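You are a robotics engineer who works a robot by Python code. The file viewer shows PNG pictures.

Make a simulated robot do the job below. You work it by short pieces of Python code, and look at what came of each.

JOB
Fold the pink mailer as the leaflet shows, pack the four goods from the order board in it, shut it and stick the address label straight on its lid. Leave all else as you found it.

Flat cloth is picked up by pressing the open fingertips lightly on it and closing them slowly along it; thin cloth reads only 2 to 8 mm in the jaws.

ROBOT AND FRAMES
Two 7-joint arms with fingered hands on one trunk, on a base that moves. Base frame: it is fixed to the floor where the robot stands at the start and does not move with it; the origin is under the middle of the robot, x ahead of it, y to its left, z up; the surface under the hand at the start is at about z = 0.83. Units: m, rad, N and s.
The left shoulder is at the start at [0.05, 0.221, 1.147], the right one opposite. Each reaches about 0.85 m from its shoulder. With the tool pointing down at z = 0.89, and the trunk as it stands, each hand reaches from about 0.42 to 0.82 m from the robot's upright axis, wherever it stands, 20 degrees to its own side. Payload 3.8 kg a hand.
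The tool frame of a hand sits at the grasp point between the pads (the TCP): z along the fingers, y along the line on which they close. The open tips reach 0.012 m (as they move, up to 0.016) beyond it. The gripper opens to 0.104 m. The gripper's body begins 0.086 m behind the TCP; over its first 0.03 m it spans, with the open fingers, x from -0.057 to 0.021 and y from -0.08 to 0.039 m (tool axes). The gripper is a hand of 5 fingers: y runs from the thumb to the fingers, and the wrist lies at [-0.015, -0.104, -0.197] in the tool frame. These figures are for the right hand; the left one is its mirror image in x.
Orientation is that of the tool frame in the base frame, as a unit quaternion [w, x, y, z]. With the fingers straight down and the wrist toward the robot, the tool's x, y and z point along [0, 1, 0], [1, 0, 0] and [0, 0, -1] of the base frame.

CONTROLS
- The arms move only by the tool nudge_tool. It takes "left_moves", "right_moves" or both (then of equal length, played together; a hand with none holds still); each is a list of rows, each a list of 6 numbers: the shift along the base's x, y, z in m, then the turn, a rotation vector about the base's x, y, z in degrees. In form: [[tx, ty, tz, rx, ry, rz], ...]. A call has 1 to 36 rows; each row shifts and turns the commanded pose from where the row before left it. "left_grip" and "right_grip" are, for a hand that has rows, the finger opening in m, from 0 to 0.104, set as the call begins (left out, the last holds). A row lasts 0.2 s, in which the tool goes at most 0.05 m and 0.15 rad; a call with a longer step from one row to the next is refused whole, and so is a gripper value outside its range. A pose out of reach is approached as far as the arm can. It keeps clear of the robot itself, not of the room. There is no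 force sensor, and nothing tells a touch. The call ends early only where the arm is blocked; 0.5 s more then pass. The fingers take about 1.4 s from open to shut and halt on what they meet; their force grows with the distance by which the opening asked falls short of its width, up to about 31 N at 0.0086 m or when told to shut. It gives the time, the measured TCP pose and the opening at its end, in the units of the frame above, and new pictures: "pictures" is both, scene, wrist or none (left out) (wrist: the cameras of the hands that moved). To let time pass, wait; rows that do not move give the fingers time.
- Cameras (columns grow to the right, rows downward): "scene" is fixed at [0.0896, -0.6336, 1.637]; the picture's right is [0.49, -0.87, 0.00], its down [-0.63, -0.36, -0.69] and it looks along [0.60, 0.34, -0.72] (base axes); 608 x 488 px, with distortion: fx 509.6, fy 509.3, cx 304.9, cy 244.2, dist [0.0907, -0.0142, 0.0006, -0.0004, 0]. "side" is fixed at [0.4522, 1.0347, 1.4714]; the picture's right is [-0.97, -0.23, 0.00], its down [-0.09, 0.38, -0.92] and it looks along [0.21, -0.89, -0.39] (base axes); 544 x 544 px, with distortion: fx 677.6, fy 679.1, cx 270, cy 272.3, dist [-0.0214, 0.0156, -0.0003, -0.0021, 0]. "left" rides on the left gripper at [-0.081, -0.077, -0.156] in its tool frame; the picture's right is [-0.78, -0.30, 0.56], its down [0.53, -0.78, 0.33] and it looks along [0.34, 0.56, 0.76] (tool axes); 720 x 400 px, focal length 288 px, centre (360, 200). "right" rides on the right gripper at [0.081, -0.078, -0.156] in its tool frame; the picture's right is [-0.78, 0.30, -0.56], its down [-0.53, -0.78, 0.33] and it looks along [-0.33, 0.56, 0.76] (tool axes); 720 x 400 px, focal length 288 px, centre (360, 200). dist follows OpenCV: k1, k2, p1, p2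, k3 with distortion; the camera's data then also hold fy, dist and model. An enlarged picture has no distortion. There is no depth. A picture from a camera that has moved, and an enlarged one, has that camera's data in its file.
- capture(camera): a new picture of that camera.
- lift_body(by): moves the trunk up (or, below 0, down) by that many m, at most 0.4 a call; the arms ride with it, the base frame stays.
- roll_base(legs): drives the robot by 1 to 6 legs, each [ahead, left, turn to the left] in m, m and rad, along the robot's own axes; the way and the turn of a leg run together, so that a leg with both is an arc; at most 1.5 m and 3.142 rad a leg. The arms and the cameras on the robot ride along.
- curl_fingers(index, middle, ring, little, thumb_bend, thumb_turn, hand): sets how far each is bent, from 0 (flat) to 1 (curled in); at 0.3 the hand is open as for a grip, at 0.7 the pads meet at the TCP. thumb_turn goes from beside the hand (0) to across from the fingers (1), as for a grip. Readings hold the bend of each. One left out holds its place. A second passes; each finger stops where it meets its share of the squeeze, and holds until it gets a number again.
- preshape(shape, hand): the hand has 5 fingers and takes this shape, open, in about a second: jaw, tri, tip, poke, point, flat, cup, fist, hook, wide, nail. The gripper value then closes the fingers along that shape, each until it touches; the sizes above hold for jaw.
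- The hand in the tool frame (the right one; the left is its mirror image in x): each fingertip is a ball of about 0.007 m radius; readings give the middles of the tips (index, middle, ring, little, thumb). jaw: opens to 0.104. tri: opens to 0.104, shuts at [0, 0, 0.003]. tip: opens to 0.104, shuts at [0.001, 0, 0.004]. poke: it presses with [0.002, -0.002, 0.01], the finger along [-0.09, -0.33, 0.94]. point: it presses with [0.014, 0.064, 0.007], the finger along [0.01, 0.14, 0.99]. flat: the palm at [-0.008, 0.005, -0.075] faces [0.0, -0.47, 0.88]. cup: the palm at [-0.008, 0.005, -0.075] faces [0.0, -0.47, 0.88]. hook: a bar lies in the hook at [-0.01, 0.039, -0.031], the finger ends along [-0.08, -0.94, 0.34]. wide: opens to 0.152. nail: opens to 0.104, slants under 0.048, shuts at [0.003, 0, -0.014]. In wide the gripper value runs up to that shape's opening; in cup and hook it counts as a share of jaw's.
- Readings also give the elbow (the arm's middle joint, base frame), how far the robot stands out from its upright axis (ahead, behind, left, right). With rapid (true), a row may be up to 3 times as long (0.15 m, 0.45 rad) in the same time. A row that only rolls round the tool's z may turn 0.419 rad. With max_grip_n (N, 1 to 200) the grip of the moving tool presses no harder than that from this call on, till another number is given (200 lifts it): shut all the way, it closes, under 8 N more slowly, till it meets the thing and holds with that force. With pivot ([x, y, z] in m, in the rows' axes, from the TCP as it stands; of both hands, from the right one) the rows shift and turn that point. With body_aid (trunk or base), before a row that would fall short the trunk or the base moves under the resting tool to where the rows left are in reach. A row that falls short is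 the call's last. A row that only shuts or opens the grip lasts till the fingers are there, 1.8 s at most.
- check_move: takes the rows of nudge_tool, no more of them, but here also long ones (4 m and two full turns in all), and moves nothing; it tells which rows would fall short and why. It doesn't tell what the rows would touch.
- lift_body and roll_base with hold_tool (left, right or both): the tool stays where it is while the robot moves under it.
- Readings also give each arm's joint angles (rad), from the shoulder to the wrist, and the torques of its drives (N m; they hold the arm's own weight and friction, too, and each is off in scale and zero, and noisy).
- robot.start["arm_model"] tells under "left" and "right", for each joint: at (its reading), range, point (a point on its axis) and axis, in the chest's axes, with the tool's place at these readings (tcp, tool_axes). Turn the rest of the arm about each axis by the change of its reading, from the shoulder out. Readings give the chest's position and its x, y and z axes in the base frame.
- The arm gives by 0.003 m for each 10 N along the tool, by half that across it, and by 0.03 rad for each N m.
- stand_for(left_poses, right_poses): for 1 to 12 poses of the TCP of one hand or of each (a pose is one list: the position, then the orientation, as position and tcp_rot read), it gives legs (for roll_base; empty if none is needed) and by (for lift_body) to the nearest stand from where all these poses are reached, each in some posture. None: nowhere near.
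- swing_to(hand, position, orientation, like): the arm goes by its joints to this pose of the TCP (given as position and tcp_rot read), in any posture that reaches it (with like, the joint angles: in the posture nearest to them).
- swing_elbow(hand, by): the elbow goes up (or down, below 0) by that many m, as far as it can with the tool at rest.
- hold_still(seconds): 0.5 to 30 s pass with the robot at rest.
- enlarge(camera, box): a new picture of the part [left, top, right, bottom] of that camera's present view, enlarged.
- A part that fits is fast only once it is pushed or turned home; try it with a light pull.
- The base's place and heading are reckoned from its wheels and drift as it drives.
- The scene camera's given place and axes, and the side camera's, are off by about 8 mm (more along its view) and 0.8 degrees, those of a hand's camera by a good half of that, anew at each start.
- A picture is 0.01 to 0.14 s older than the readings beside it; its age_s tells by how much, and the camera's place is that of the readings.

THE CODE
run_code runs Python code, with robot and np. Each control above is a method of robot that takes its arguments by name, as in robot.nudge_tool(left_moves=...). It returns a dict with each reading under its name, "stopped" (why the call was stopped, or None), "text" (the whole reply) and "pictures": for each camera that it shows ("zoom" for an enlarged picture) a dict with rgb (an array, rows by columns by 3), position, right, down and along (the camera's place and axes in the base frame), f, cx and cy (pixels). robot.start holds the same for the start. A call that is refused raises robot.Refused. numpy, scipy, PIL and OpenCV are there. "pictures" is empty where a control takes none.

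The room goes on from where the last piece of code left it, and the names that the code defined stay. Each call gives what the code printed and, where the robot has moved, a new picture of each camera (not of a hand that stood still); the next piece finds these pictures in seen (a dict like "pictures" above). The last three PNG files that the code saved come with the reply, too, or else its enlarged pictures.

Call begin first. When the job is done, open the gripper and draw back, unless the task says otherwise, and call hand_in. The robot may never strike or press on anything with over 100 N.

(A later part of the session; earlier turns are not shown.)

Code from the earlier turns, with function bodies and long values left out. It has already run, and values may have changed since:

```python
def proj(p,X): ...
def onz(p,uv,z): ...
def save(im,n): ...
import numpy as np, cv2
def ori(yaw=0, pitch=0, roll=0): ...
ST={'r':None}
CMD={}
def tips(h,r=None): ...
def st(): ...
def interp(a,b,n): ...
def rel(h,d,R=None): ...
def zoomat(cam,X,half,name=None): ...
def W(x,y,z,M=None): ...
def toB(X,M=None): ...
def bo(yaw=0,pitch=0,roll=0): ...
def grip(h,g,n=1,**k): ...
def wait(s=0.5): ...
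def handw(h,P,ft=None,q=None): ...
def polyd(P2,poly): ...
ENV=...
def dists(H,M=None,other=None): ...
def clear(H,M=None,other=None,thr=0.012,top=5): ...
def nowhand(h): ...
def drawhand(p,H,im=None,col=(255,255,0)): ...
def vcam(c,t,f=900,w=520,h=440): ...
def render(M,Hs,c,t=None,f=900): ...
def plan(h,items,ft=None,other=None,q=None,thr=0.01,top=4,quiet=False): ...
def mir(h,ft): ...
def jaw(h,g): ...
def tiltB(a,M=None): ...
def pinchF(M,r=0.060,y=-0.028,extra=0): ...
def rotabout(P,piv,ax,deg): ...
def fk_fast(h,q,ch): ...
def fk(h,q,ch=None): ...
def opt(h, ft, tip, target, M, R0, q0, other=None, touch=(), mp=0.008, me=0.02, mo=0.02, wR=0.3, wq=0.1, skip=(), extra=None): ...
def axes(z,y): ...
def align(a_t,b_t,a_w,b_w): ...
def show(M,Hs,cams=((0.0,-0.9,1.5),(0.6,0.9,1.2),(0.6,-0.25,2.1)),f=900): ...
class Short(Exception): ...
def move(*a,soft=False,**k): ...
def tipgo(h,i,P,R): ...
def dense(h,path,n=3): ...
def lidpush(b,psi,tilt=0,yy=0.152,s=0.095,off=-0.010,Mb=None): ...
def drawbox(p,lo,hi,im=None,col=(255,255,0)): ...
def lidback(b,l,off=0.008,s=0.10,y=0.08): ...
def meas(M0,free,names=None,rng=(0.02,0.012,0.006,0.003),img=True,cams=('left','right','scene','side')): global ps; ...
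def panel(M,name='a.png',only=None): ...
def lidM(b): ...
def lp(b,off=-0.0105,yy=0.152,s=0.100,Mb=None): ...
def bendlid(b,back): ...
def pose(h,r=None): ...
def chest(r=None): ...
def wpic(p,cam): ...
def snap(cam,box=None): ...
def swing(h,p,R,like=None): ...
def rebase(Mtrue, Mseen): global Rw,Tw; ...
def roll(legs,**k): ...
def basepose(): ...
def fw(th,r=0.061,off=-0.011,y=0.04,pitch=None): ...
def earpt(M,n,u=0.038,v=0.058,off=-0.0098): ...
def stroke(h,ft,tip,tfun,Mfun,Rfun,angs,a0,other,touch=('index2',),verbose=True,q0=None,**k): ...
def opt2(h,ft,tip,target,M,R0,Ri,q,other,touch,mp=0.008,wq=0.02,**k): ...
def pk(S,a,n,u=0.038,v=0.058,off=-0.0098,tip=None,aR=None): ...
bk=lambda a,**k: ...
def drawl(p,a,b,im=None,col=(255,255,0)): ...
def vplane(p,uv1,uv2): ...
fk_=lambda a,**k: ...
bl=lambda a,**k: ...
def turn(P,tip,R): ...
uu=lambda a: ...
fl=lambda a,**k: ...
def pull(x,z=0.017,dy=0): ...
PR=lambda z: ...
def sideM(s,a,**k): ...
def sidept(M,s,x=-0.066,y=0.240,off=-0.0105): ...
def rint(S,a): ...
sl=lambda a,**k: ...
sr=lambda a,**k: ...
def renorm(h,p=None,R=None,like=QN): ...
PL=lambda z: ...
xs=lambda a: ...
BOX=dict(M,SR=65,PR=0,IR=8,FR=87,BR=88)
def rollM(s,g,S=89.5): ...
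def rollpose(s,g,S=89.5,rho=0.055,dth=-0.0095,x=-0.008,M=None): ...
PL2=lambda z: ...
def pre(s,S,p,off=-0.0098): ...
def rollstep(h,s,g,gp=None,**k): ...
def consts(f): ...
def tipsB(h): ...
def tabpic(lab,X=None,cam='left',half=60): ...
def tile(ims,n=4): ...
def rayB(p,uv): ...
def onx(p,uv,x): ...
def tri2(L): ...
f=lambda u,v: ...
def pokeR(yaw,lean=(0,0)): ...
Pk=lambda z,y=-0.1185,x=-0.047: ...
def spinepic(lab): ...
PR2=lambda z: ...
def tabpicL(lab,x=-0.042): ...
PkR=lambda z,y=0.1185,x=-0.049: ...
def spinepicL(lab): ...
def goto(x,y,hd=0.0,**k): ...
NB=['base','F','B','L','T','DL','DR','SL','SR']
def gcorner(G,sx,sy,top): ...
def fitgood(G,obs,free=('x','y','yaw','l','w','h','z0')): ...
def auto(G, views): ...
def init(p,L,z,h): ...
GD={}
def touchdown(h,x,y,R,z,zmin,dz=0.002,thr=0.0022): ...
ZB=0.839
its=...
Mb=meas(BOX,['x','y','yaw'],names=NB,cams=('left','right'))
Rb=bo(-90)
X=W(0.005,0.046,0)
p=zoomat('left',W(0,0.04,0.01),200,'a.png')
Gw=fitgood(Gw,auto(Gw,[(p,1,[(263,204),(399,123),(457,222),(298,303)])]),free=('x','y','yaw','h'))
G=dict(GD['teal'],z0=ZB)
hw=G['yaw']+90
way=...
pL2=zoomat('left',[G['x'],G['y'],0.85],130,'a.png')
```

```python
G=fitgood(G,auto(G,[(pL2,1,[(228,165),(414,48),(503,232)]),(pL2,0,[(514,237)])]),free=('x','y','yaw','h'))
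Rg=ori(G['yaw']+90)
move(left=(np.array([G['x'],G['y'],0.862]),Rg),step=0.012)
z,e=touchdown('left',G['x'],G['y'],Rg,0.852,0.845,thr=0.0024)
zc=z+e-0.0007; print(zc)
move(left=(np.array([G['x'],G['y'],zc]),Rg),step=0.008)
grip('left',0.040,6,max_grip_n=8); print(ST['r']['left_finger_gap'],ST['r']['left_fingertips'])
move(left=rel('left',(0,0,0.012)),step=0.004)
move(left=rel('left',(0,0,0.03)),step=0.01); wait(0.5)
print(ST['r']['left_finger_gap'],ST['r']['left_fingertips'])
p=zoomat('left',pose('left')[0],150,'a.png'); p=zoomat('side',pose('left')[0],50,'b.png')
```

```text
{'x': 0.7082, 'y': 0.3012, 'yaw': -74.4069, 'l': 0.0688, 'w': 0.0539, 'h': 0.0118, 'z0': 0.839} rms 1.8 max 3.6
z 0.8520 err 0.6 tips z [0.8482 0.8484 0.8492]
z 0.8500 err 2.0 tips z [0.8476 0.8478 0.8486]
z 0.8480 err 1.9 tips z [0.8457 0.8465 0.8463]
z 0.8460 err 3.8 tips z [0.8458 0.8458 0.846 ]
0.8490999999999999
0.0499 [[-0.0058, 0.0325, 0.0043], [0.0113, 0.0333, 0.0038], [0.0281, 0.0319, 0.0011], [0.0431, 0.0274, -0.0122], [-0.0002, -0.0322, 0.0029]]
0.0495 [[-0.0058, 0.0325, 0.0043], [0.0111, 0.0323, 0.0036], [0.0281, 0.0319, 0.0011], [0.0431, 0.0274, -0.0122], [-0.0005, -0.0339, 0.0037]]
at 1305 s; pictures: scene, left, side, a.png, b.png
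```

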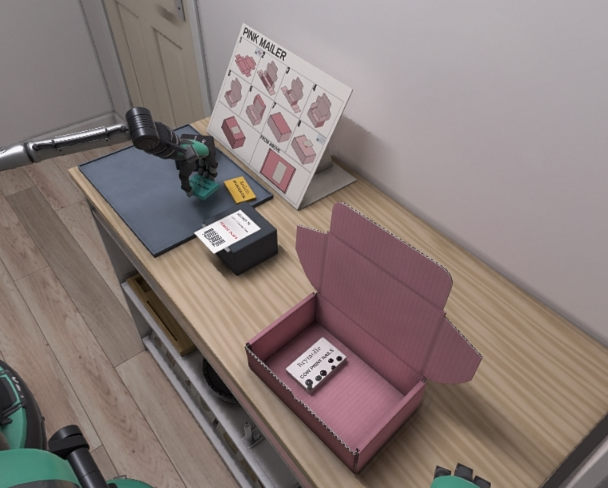

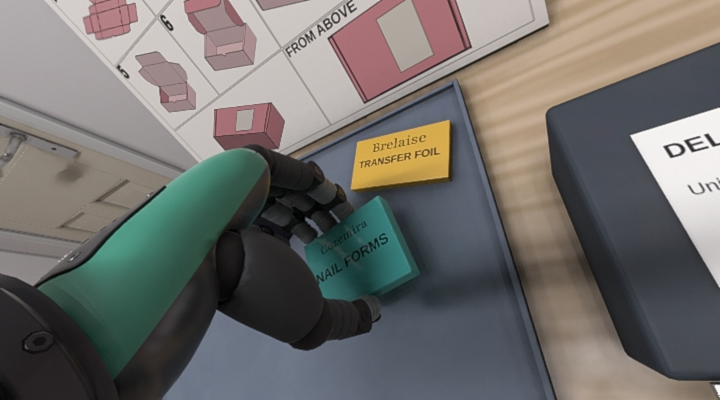

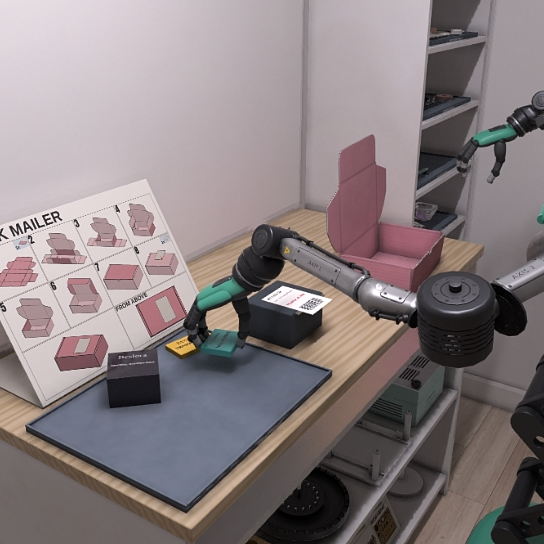

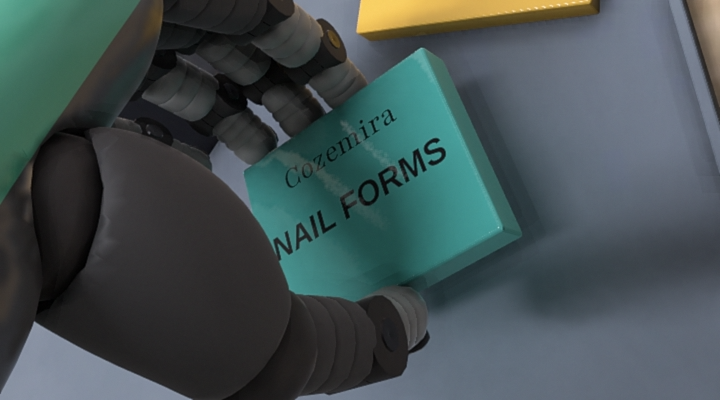

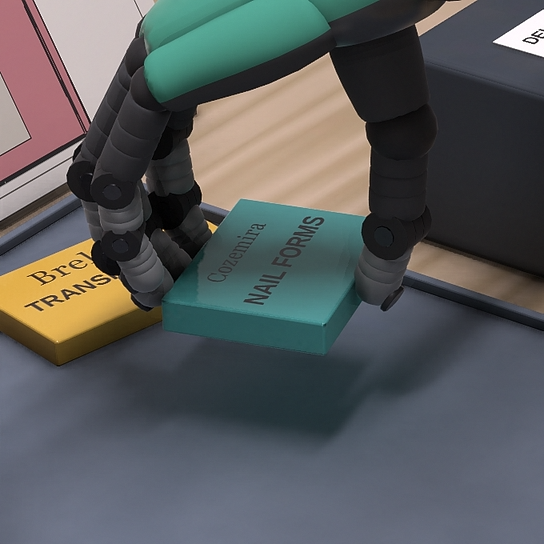

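```python
Rb=bo(-90)
way=[rel('left',(0,0,0.08)),(np.array([0.65,0.2,1.0]),ori(-10)),(np.array([0.59,-0.05,1.0]),ori(-55)),(W(0.0,0.046,0.135),Rb),(W(0.007,0.046,0.10),Rb),(W(0.007,0.046,0.04),Rb)]
move(left=way,step=0.022,ang=0.08); print(ST['r']['left_finger_gap'])
X=W(0.007,0.046,0)
z,e=touchdown('left',X[0],X[1],Rb,0.858,0.851,thr=0.0024)
p=zoomat('left',W(0,0.04,0.02),200,'b.png')
```

```text
0.0495
z 0.8580 err 1.0 tips z [0.8547 0.8554 0.8557]
z 0.8560 err 3.4 tips z [0.8552 0.8559 0.8556]
at 1317 s; pictures: scene, left, side, b.png
```

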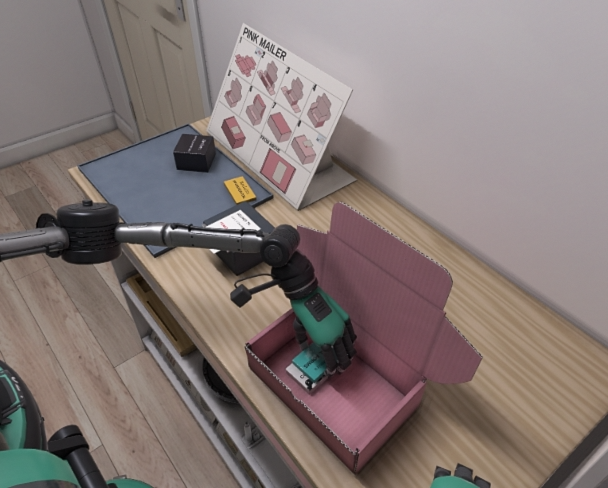

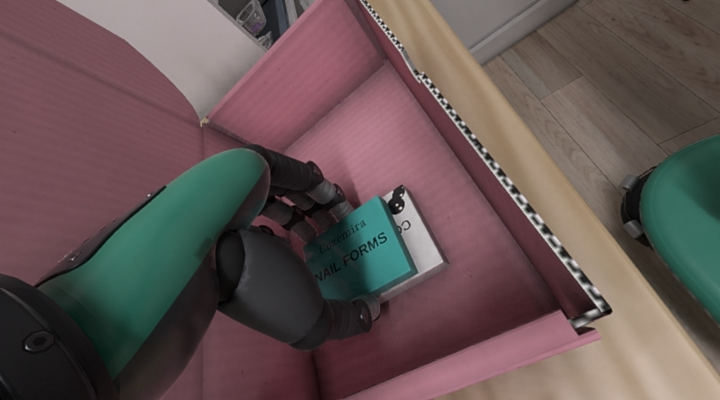

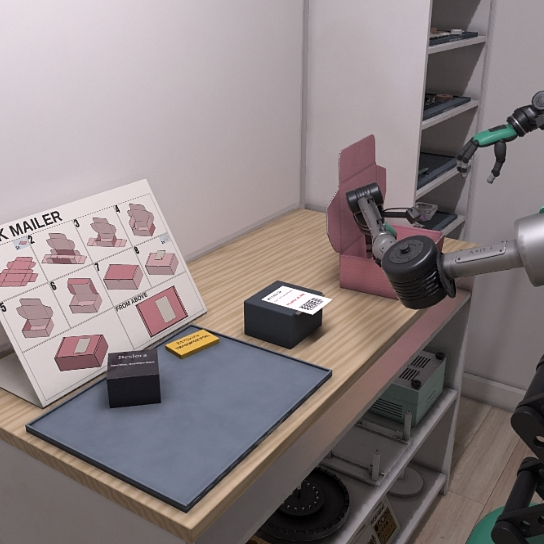

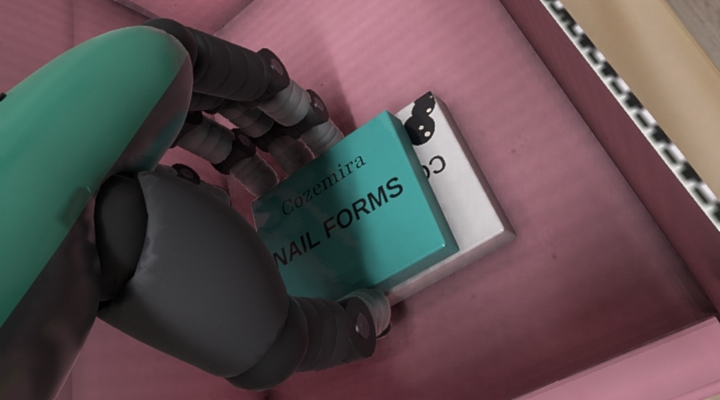

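```python
move(left=(np.array([X[0],X[1],0.855]),Rb),step=0.008)
grip('left',0.064,5); print(tipsB('left'))
move(left=(W(0.007,0.046,0.05),Rb),step=0.008)
move(left=(W(0.003,0.048,0.135),Rb),step=0.02); wait(0.5)
p=zoomat('left',W(0,0.04,0.02),130,'b.png'); pT=p
G=dict(GD['yellow'],z0=ZB,h=0.010); hw=G['yaw']+90
way=[(np.array([0.60,-0.05,1.0]),ori(-55)),(np.array([0.68,0.2,1.0]),ori(-20)),(np.array([G['x'],G['y'],0.97]),ori(hw)),(np.array([G['x'],G['y'],0.89]),ori(hw))]
o=plan('left',[(str(i),P,BOX) for i,P in enumerate(way+[(np.array([G['x'],G['y'],0.849]),ori(hw))])],thr=0.04,top=5)
move(left=way,step=0.035); wait(0.5)
pL2=zoomat('left',[G['x'],G['y'],0.85],130,'a.png')
print([proj(pL2,gcorner(G,sx,sy,1)).round() for sx in (1,-1) for sy in (1,-1)])
```

```text
[[1.7, 8.0, 18.5], [18.7, 6.4, 19.2], [34.7, 6.4, 23.2], [49.3, 5.9, 34.9], [7.6, 87.0, 20.1]]
0 e0 j4:0.61 elb [0.38 0.29 1.07] DL/little2:37
1 e0 j6:0.75 elb [0.3  0.37 1.1 ] 
2 e0 j6:0.83 elb [0.38 0.3  1.1 ] 
3 e0 j4:0.89 elb [0.37 0.3  1.07] leaflet/ring1:24 leaflet/middle2:25 leaflet/little2:28
4 e0 j4:0.84 elb [0.37 0.29 1.06] table/index2:7 table/middle2:8 table/thumb2:8 table/ring2:12 leaflet/middle0:19
[array([461.,  42.]), array([549., 208.]), array([218., 195.]), array([264., 358.])]
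at 1327 s; pictures: scene, left, side, b.png, a.png
```

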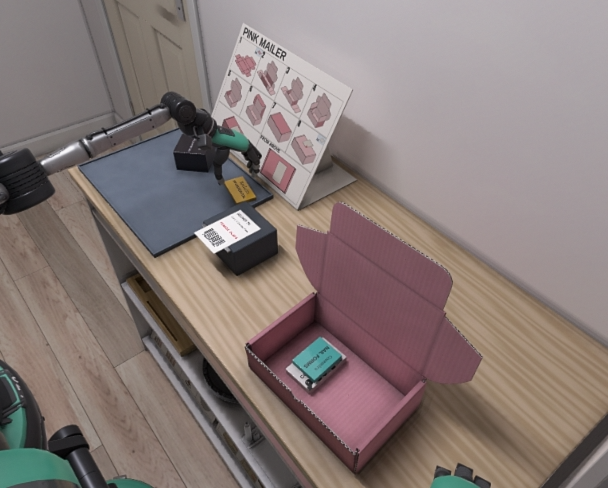

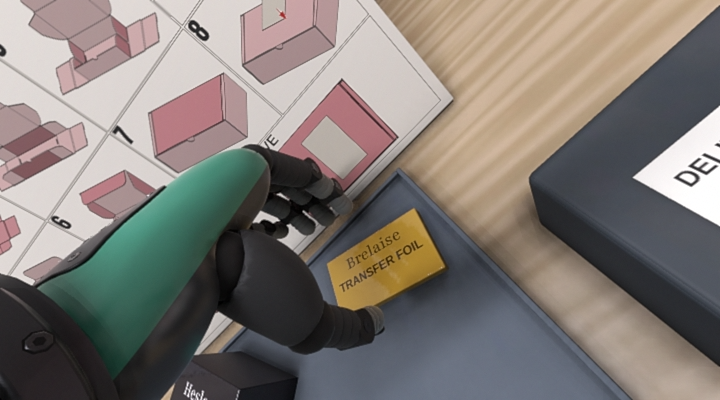

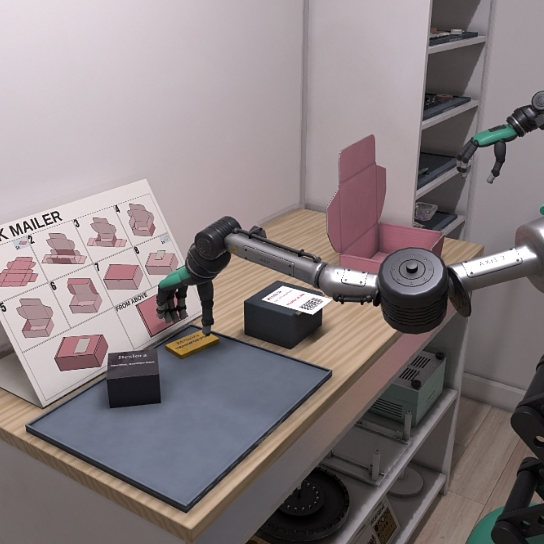

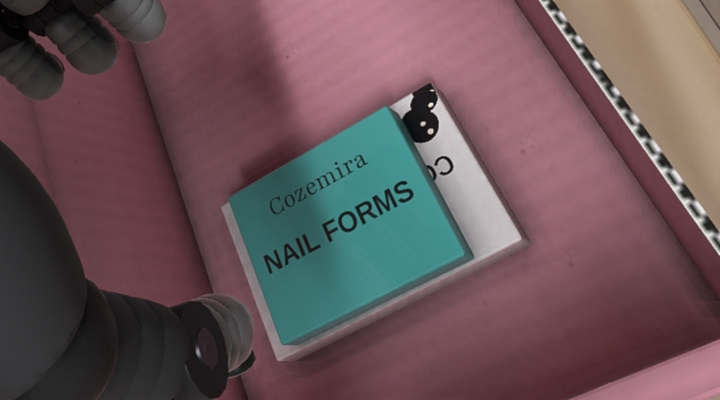

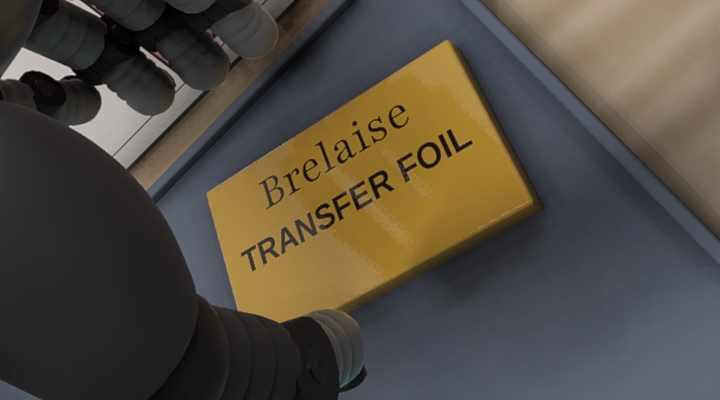

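```python
G=fitgood(G,auto(G,[(pL2,1,[(207,193),(449,39),(535,204)]),(pL2,0,[(543,209)])]),free=('x','y','yaw','h'))
Rg=ori(G['yaw']+90)
print('rim',onz(pL2,(160,200),ZB),onz(pL2,(345,12),ZB))
ft=np.array(ST['r']['left_fingertips']); print((np.array([G['x'],G['y'],0.849])+ft@Rg.T).round(4))
Gt=dict(GD['teal'],x=W(0.007,0.046,0)[0],y=W(0.007,0.046,0)[1],yaw=BOX['yaw'],z0=0.845,h=0.012)
Gt=fitgood(Gt,auto(Gt,[(pT,1,[(230,197),(388,105),(466,255),(282,343)])]),free=('x','y','yaw','z0')); print(toB([Gt['x'],Gt['y'],Gt['z0']+Gt['h']]),Gt['yaw']-BOX['yaw'])
```

```text
{'x': 0.7989, 'y': 0.2753, 'yaw': -104.1624, 'l': 0.0887, 'w': 0.0496, 'h': 0.0097, 'z0': 0.839} rms 1.6 max 2.4
rim [0.8528 0.335  0.839 ] [0.8512 0.2445 0.839 ]
[[0.8348 0.2603 0.8448]
 [0.8404 0.2764 0.8454]
 [0.8444 0.2919 0.8493]
 [0.8485 0.306  0.861 ]
 [0.7597 0.2853 0.8465]]
{'x': 0.63, 'y': -0.2094, 'yaw': 3.6834, 'l': 0.0688, 'w': 0.0539, 'h': 0.012, 'z0': 0.8492} rms 0.4 max 0.6
[0.0085 0.0455 0.0282] -0.23716887134731213
at 1327 s; pictures: none, as the robot has not moved
```

```python
gx,gy=G['x']-0.002,G['y']+0.0005
move(left=(np.array([gx,gy,0.866]),Rg),step=0.012,lg=0.060); print(tips('left').round(4))
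z,e=touchdown('left',gx,gy,Rg,0.852,0.845,thr=0.0024)
zc=z+e-0.001; print(zc)
move(left=(np.array([gx+0.001,gy,zc]),Rg),step=0.008)
grip('left',0.036,6,max_grip_n=7); print(ST['r']['left_finger_gap'],ST['r']['left_fingertips'])
move(left=rel('left',(0,0,0.012)),step=0.004)
move(left=rel('left',(-0.005,0,0.025)),step=0.01); wait(0.5)
print(ST['r']['left_finger_gap'],ST['r']['left_fingertips'])
p=zoomat('left',pose('left')[0],150,'a.png'); p=zoomat('side',pose('left')[0],50,'b.png')
```

```text
[[0.8305 0.259  0.8617]
 [0.8357 0.2752 0.862 ]
 [0.8403 0.2907 0.8663]
 [0.845  0.3044 0.8784]
 [0.7604 0.2835 0.864 ]]
z 0.8520 err 1.0 tips z [0.8484 0.8487 0.8507]
z 0.8500 err 0.7 tips z [0.8461 0.8464 0.8484]
z 0.8480 err 2.4 tips z [0.846  0.8463 0.8479]
z 0.8460 err 4.2 tips z [0.8463 0.8467 0.8477]
0.8491999999999998
0.0457 [[-0.0055, 0.03, 0.0038], [0.0109, 0.0298, 0.0035], [0.0282, 0.0282, 0.0011], [0.0417, 0.0278, -0.0122], [-0.0008, -0.0302, 0.0023]]
0.0453 [[-0.0055, 0.03, 0.0038], [0.0109, 0.0298, 0.0035], [0.0272, 0.0289, 0.0002], [0.0417, 0.0278, -0.0122], [0.0, -0.0308, 0.0031]]
at 1337 s; pictures: scene, left, side, a.png, b.png
```

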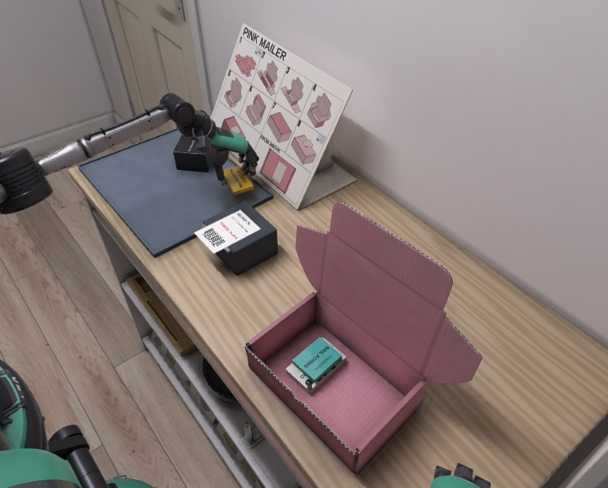

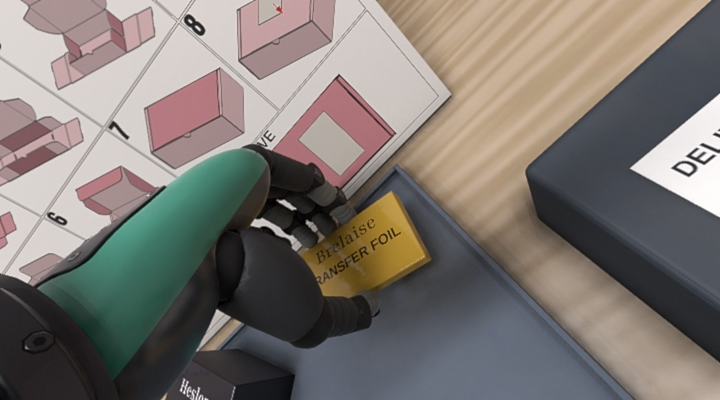

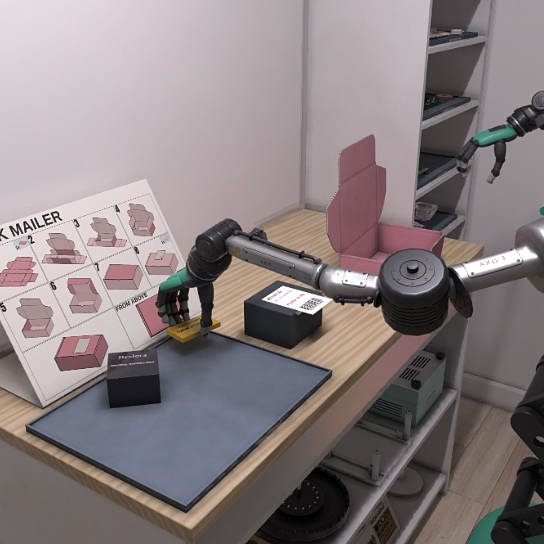

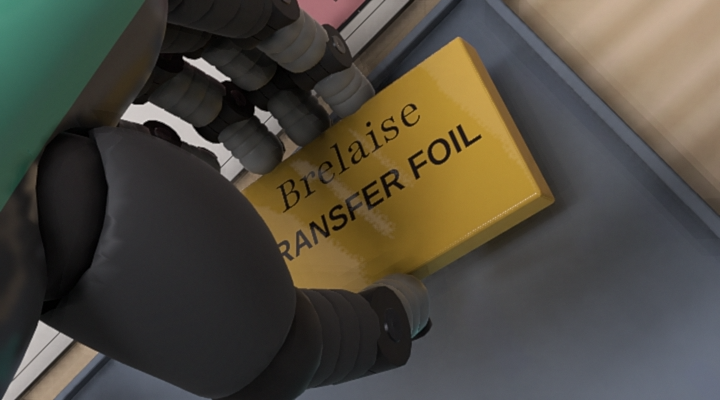

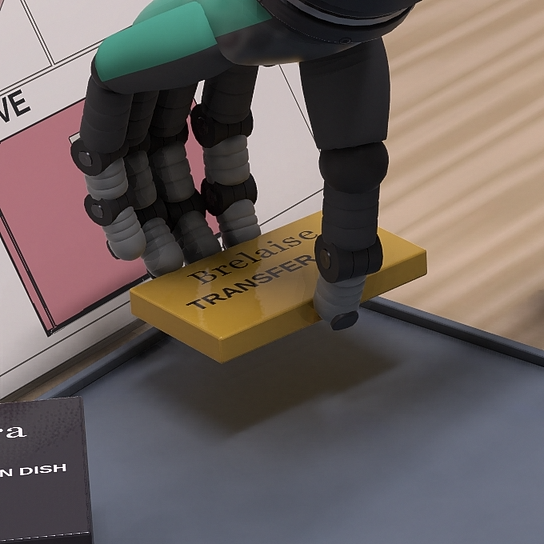

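```python
way=[rel('left',(-0.02,0,0.09)),(np.array([0.68,0.2,1.0]),ori(-20)),(np.array([0.59,-0.05,1.0]),ori(-55)),(W(0.0,0.048,0.135),Rb),(W(0.007,0.048,0.10),Rb),(W(0.007,0.048,0.055),Rb)]
move(left=way,step=0.022,ang=0.08); print(ST['r']['left_finger_gap'])
X=W(0.007,0.048,0)
z,e=touchdown('left',X[0],X[1],Rb,0.875,0.866,thr=0.003)
p=zoomat('left',W(0,0.04,0.03),200,'a.png')
if e>0.003:
    grip('left',0.060,5); print(tipsB('left'))
    move(left=(W(0.007,0.048,0.062),Rb),step=0.008)
    move(left=(W(0.003,0.048,0.135),Rb),step=0.02); wait(0.5)
    pY=zoomat('left',W(0,0.04,0.02),130,'b.png')
```

```text
0.0454
z 0.8750 err 2.7 tips z [0.8737 0.874  0.8751]
z 0.8730 err 2.1 tips z [0.8711 0.8714 0.8725]
z 0.8710 err 2.0 tips z [0.869  0.87   0.8699]
z 0.8690 err 2.7 tips z [0.8678 0.8688 0.8685]
z 0.8670 err 2.9 tips z [0.8661 0.8672 0.8665]
z 0.8650 err 3.9 tips z [0.8651 0.8658 0.8666]
[[-0.5, 11.1, 30.7], [17.0, 11.2, 30.1], [32.9, 9.5, 33.7], [48.1, 8.9, 45.6], [5.7, 87.4, 31.6]]
at 1357 s; pictures: scene, left, side, a.png, b.png
```

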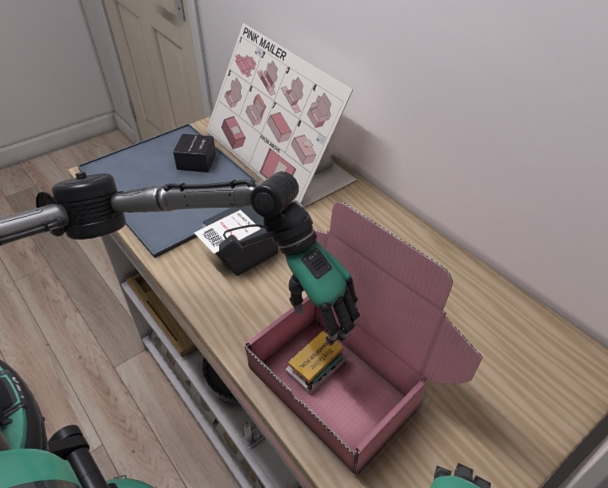

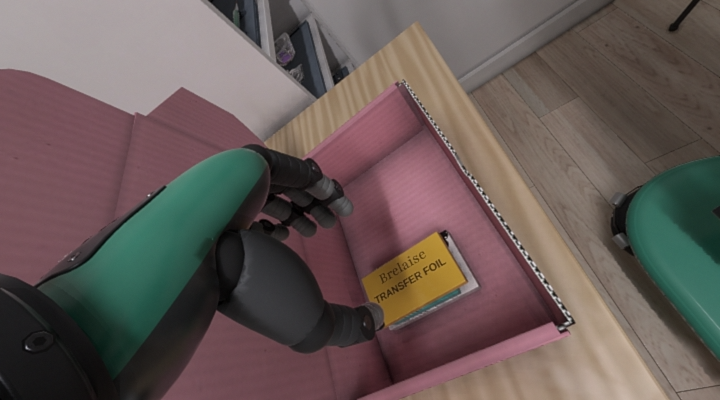

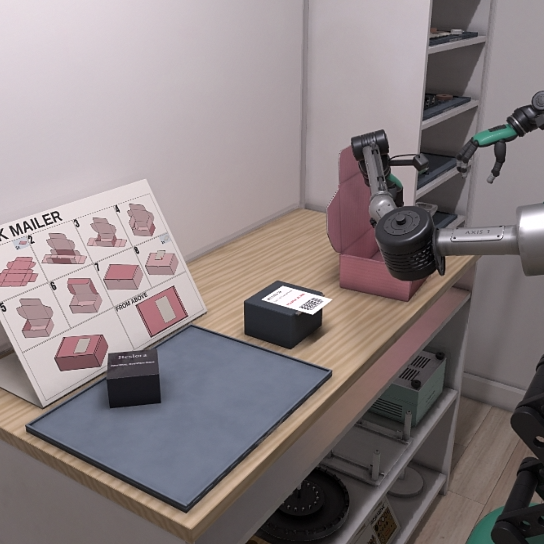

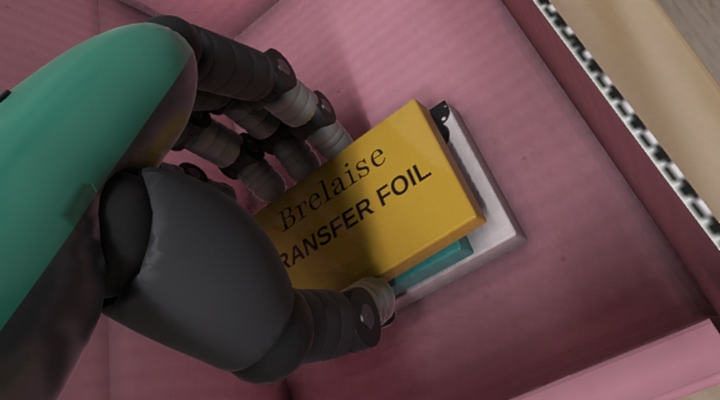

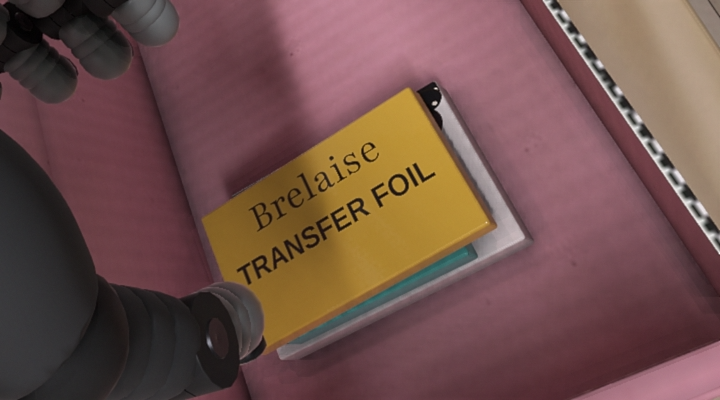

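```python
Gy=dict(GD['yellow'],x=W(0.007,0.048,0)[0],y=W(0.007,0.048,0)[1],yaw=BOX['yaw'],z0=0.860,h=0.010)
Gy=fitgood(Gy,auto(Gy,[(pY,1,[(202,216),(408,87),(489,223)])]),free=('x','y','yaw','z0')); print(toB([Gy['x'],Gy['y'],Gy['z0']+Gy['h']]),Gy['yaw']-BOX['yaw'])
move(left=[(np.array([0.59,-0.05,1.0]),ori(-55)),(np.array([0.66,0.2,1.0]),ori(0))],step=0.035,lg=0.104)
goto(0.10,0.10)
G=dict(GD['cube'],z0=ZB,h=0.056,y=GD['cube']['y']+0.003); hw=G['yaw']+90
ENV.pop('cube')
way=[(np.array([G['x']-0.02,G['y']-0.02,0.98]),ori(hw)),(np.array([G['x'],G['y'],0.935]),ori(hw))]
o=plan('left',[(str(i),P,BOX) for i,P in enumerate(way+[(np.array([G['x'],G['y'],0.88]),ori(hw))])],thr=0.05,top=5)
move(left=way,step=0.03); wait(0.5)
pL2=zoomat('left',[G['x'],G['y'],0.88],200); save(np.clip((pL2['rgb']/255.)**0.6*255,0,255).astype(np.uint8),'a.png')
print([proj(pL2,gcorner(G,sx,sy,1)).round() for sx in (1,-1) for sy in (1,-1)])
```

```text
{'x': 0.6284, 'y': -0.2091, 'yaw': 6.3666, 'l': 0.0887, 'w': 0.0496, 'h': 0.01, 'z0': 0.859} rms 0.3 max 0.6
[0.007 0.046 0.036] 2.4459997155386777
(array([0.1004, 0.0924]), np.float64(-0.3498916828564665))
0 e0 j6:0.40 elb [0.38 0.49 1.1 ] 
1 e0 j6:0.54 elb [0.38 0.49 1.09] 
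2 e0 j6:0.63 elb [0.38 0.48 1.07] table/middle2:39 table/index2:40 table/thumb2:40 table/ring2:43 leaflet/index2:48
[array([386.,  68.]), array([476., 245.]), array([248., 159.]), array([297., 333.])]
at 1366 s; pictures: scene, right, left, side, a.png
```

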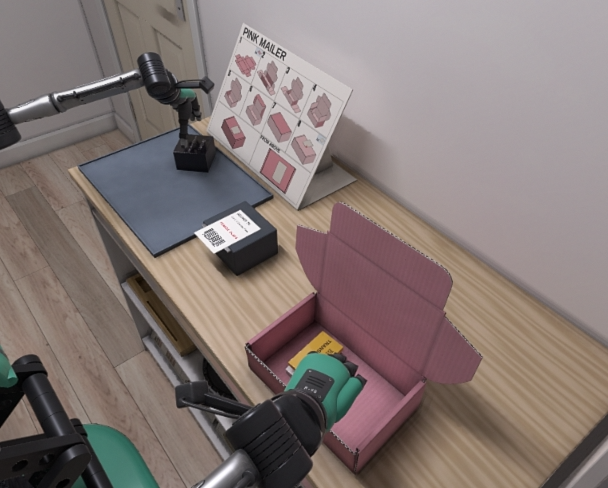

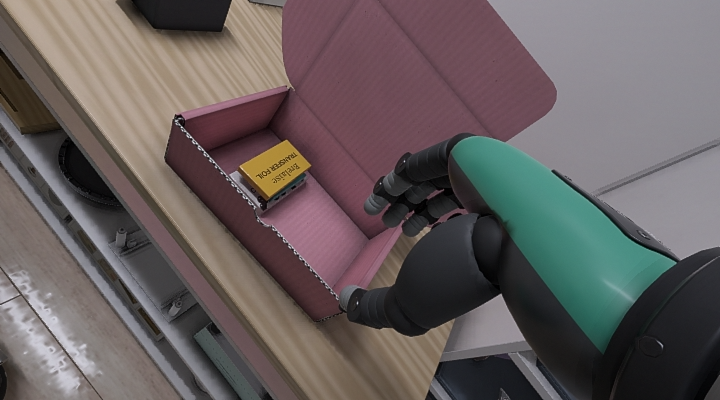

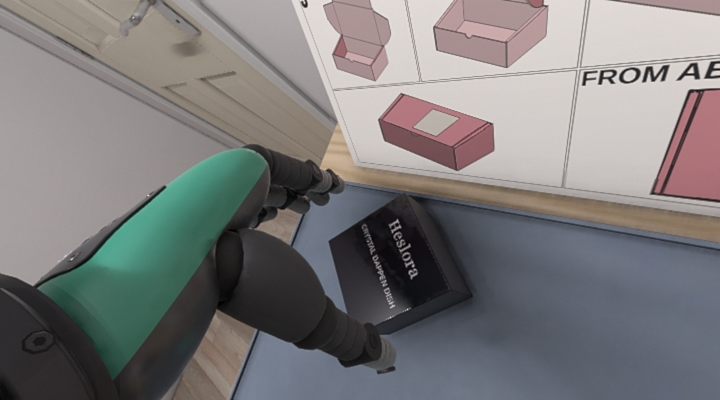

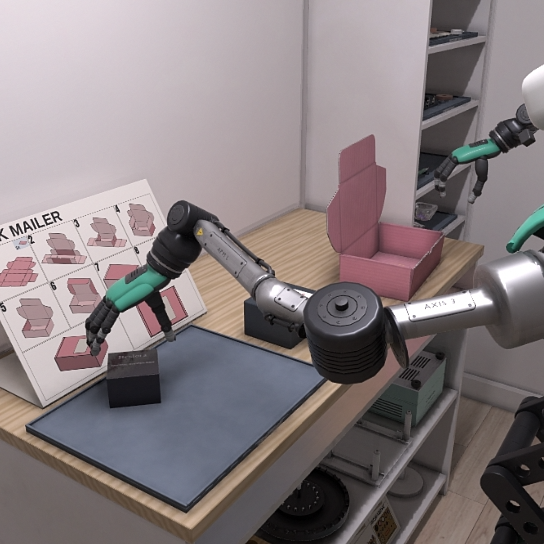

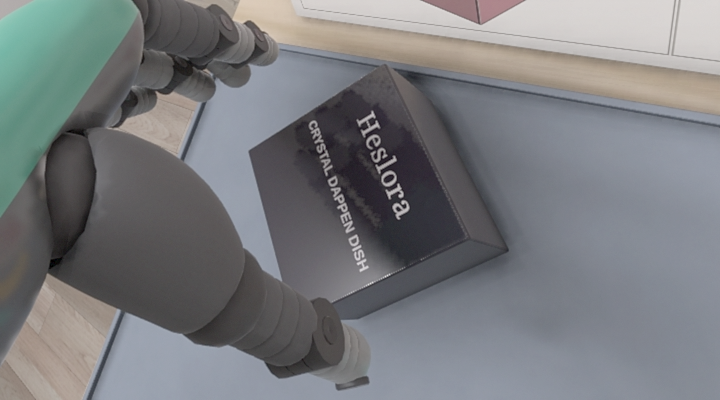

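```python
G=fitgood(G,auto(G,[(pL2,1,[(249,152),(385,65),(469,237)]),(pL2,0,[(508,251)])]),free=('x','y','yaw','h','l','w'))
Rg=ori(G['yaw']+90); zg=ZB+G['h']-0.015
move(left=(np.array([G['x'],G['y'],0.92]),Rg),step=0.012)
move(left=(np.array([G['x'],G['y'],zg]),Rg),step=0.008); wait(0.5); st()
grip('left',0.06,7,max_grip_n=14); print(ST['r']['left_finger_gap'],ST['r']['left_fingertips'])
move(left=rel('left',(0,0,0.008)),step=0.003); wait(1.0)
print(ST['r']['left_finger_gap'],ST['r']['left_fingertips'])
p=zoomat('left',pose('left')[0],200); save(np.clip((p['rgb']/255.)**0.6*255,0,255).astype(np.uint8),'a.png'); p=zoomat('side',pose('left')[0],60,'b.png')
```

```text
{'x': 0.7817, 'y': 0.4491, 'yaw': -47.1774, 'l': 0.0807, 'w': 0.08, 'h': 0.0556, 'z0': 0.839} rms 0.6 max 1.2
left p [0.7804 0.4494 0.8808] err [-1.3  0.3  1.2] [0.2 0.2 0.1] gap 0.0987 q [1.299, 0.712, -1.058, 1.175, 0.609, -1.379, 1.154] elb [0.38 0.48 1.06]
right p [ 0.5123 -0.3324  1.0217] err [0. 0. 0.] [0. 0. 0.] gap 0.0504 q [1.051, 2.075, -0.955, 2.068, 2.264, -0.698, -0.59] elb [ 0.07 -0.4   1.23]
t 1369.1 chest [0.113 0.091 1.151] base [0.1253, 0.051, -0.353]
0.0771 [[-0.0058, 0.0469, 0.0054], [0.0106, 0.0473, 0.0032], [0.0271, 0.0467, 0.0], [0.0419, 0.0428, -0.0123], [-0.0013, -0.0447, 0.0023]]
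0.0772 [[-0.0058, 0.0469, 0.0054], [0.0112, 0.0473, 0.0038], [0.0269, 0.0469, -0.0001], [0.0424, 0.0434, -0.012], [0.0009, -0.0452, 0.0034]]
at 1373 s; pictures: scene, left, side, a.png, b.png
```

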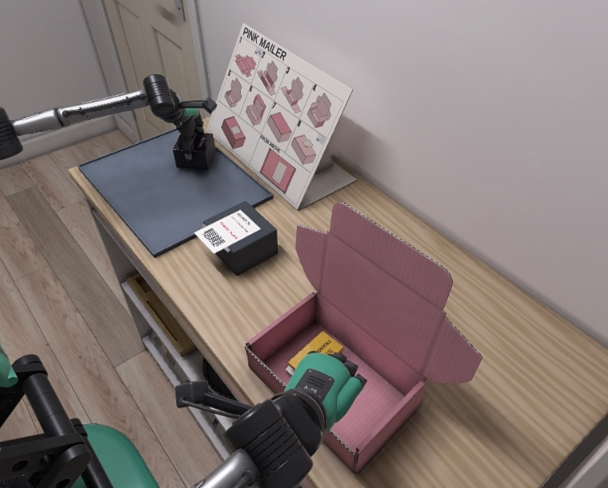

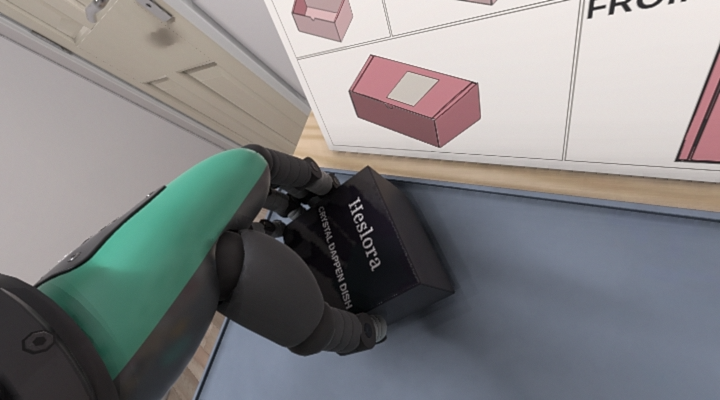

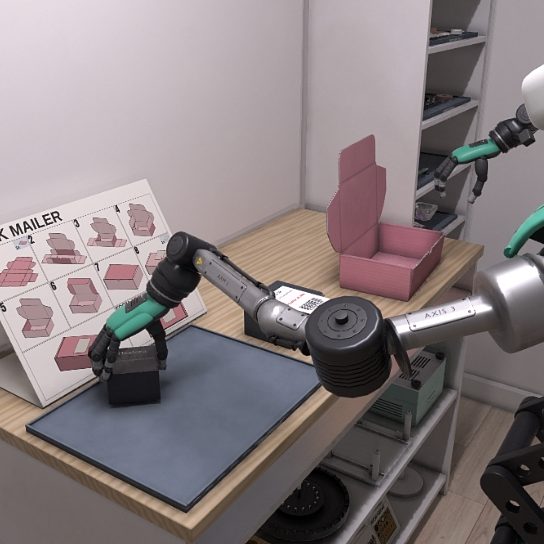

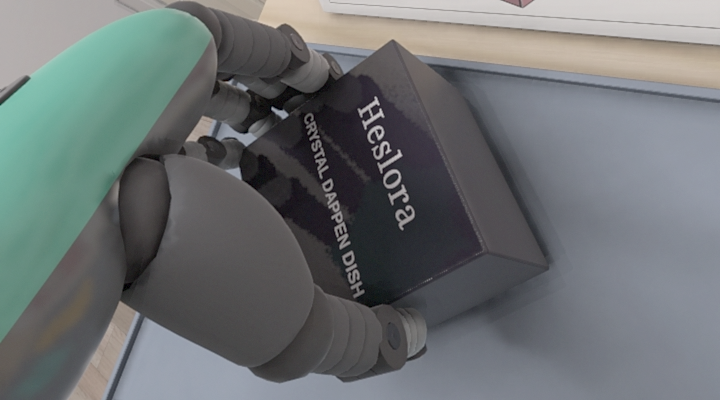

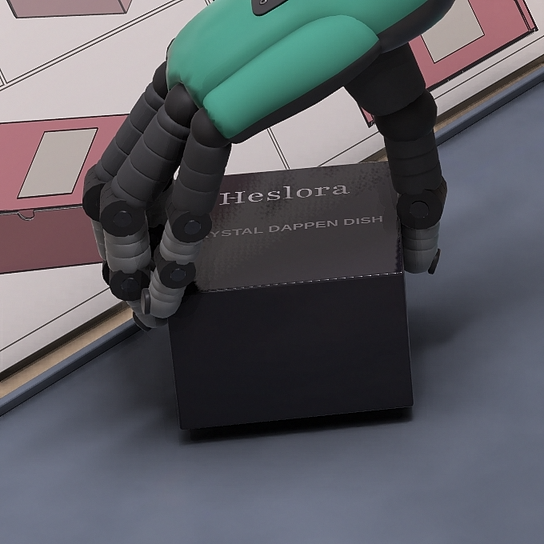

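```python
def cubepic():
    p=zoomat('left',pose('left')[0],200); return cv2.cvtColor(p['rgb'],cv2.COLOR_RGB2GRAY).astype(np.float32)[90:240,340:430]
a0=cubepic(); wait(6); a1=cubepic(); print('slip px',cv2.phaseCorrelate(a0,a1))
move(left=rel('left',(0,0,0.04)),step=0.01)
move(left=[(np.array([0.72,0.42,1.0]),ori(20)),(np.array([0.62,0.36,1.01]),ori(-40))],step=0.018,ang=0.07)
a1=cubepic(); print('slip px',cv2.phaseCorrelate(a0,a1),ST['r']['left_finger_gap'])
move(left=(np.array([0.60,0.32,1.01]),ori(-84)),step=0.018,ang=0.07)
print(ST['r']['left_joint angles'])
p=zoomat('left',pose('left')[0],200); save(np.clip((p['rgb']/255.)**0.6*255,0,255).astype(np.uint8),'a.png')
```

```text
slip px ((0.5564905502289506, -1.1372245216361705), 0.9532008045337819)
slip px ((-2.6454556460614356, -6.606794116386084), 0.8290366760536476) 0.077
[1.283, 1.007, -0.81, 1.635, 1.866, -1.557, -0.859]
at 1388 s; pictures: scene, left, side, a.png
```

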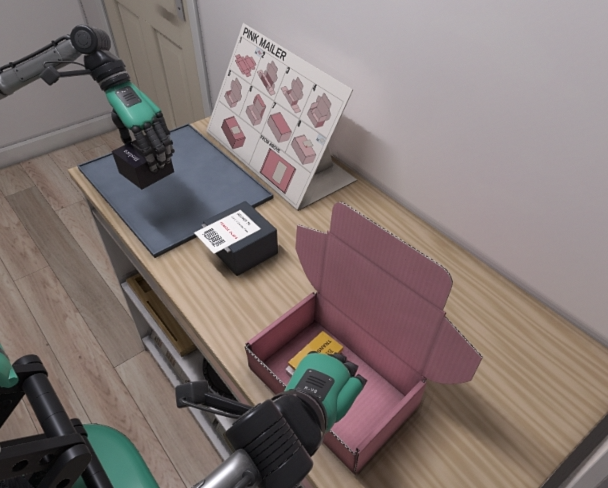

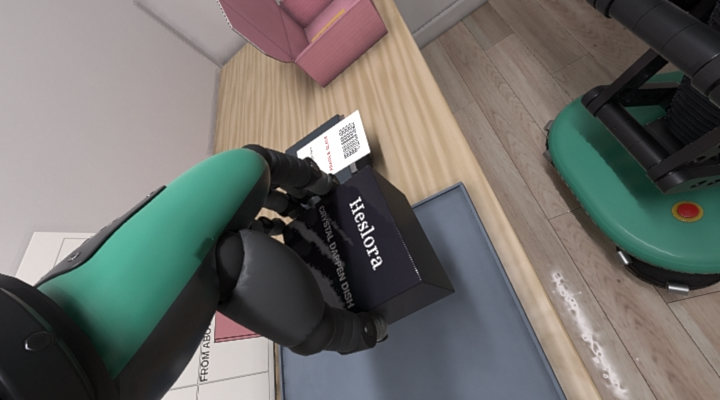

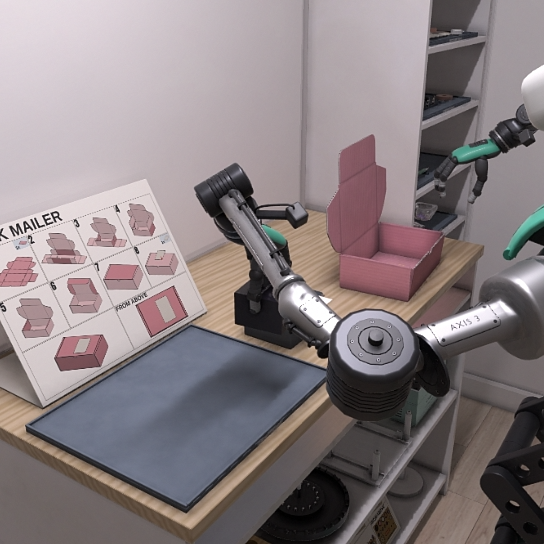

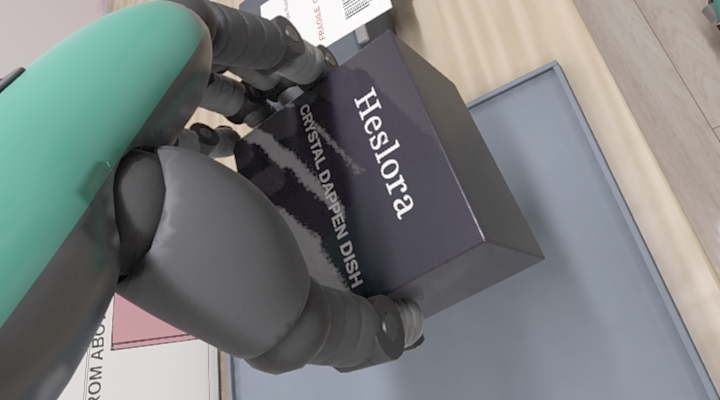

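```python
goto(0.10,-0.21)
Mb=meas(BOX,['x','y','yaw'],names=NB,cams=('left','right'),img=False)
BOX.update(x=Mb['x'],y=Mb['y'],yaw=Mb['yaw']); Rb=bo(-90)
its=[(str(i),P,BOX) for i,P in enumerate(interp(CMD['left'],(W(-0.002,-0.042,0.16),Rb),3))]+[('z%.3f'%z,(W(0.005,-0.042,z),Rb),BOX) for z in (0.11,0.08,0.042)]
o=plan('left',its,thr=0.03,top=6,other=nowhand('right'))
move(left=[(W(-0.02,0.1,0.175),Rb),(W(0.0,-0.042,0.16),Rb)],step=0.018); wait(0.5)
Mb=meas(BOX,['x','y','yaw'],names=NB,cams=('left','right')); print(ST['r']['left_finger_gap'])
```

```text
(array([ 0.1002, -0.2161]), np.float64(-0.29259590334338414))
{'x': 0.625, 'y': -0.256, 'yaw': 4.0} n 205 med 0.64
0 e0 j6:0.53 elb [0.37 0.19 1.08] 
1 e0 j6:0.59 elb [0.41 0.13 1.08] 
2 e0 j6:0.66 elb [0.44 0.05 1.09] 
z0.110 e0 j2:0.66 elb [0.43 0.05 1.07] T/j6:27 IR/index2:28 PR/index2:28 PR/middle2:29 IR/middle2:29
z0.080 e0 j2:0.67 elb [0.43 0.05 1.05] IR/middle2:13 PR/middle2:13 IR/ring2:17 PR/ring2:18 IR/index2:19 PR/index2:20
z0.042 e0 j2:0.67 elb [0.42 0.05 1.04] IR/middle1:6 PR/middle1:8 IR/ring1:12 PR/ring1:13 BR/middle1:14 SR/middle1:16
{'x': 0.6266, 'y': -0.2558, 'yaw': 3.9} n 108 med 0.25
0.0767
at 1396 s; pictures: scene, right, left, side, a.png
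```

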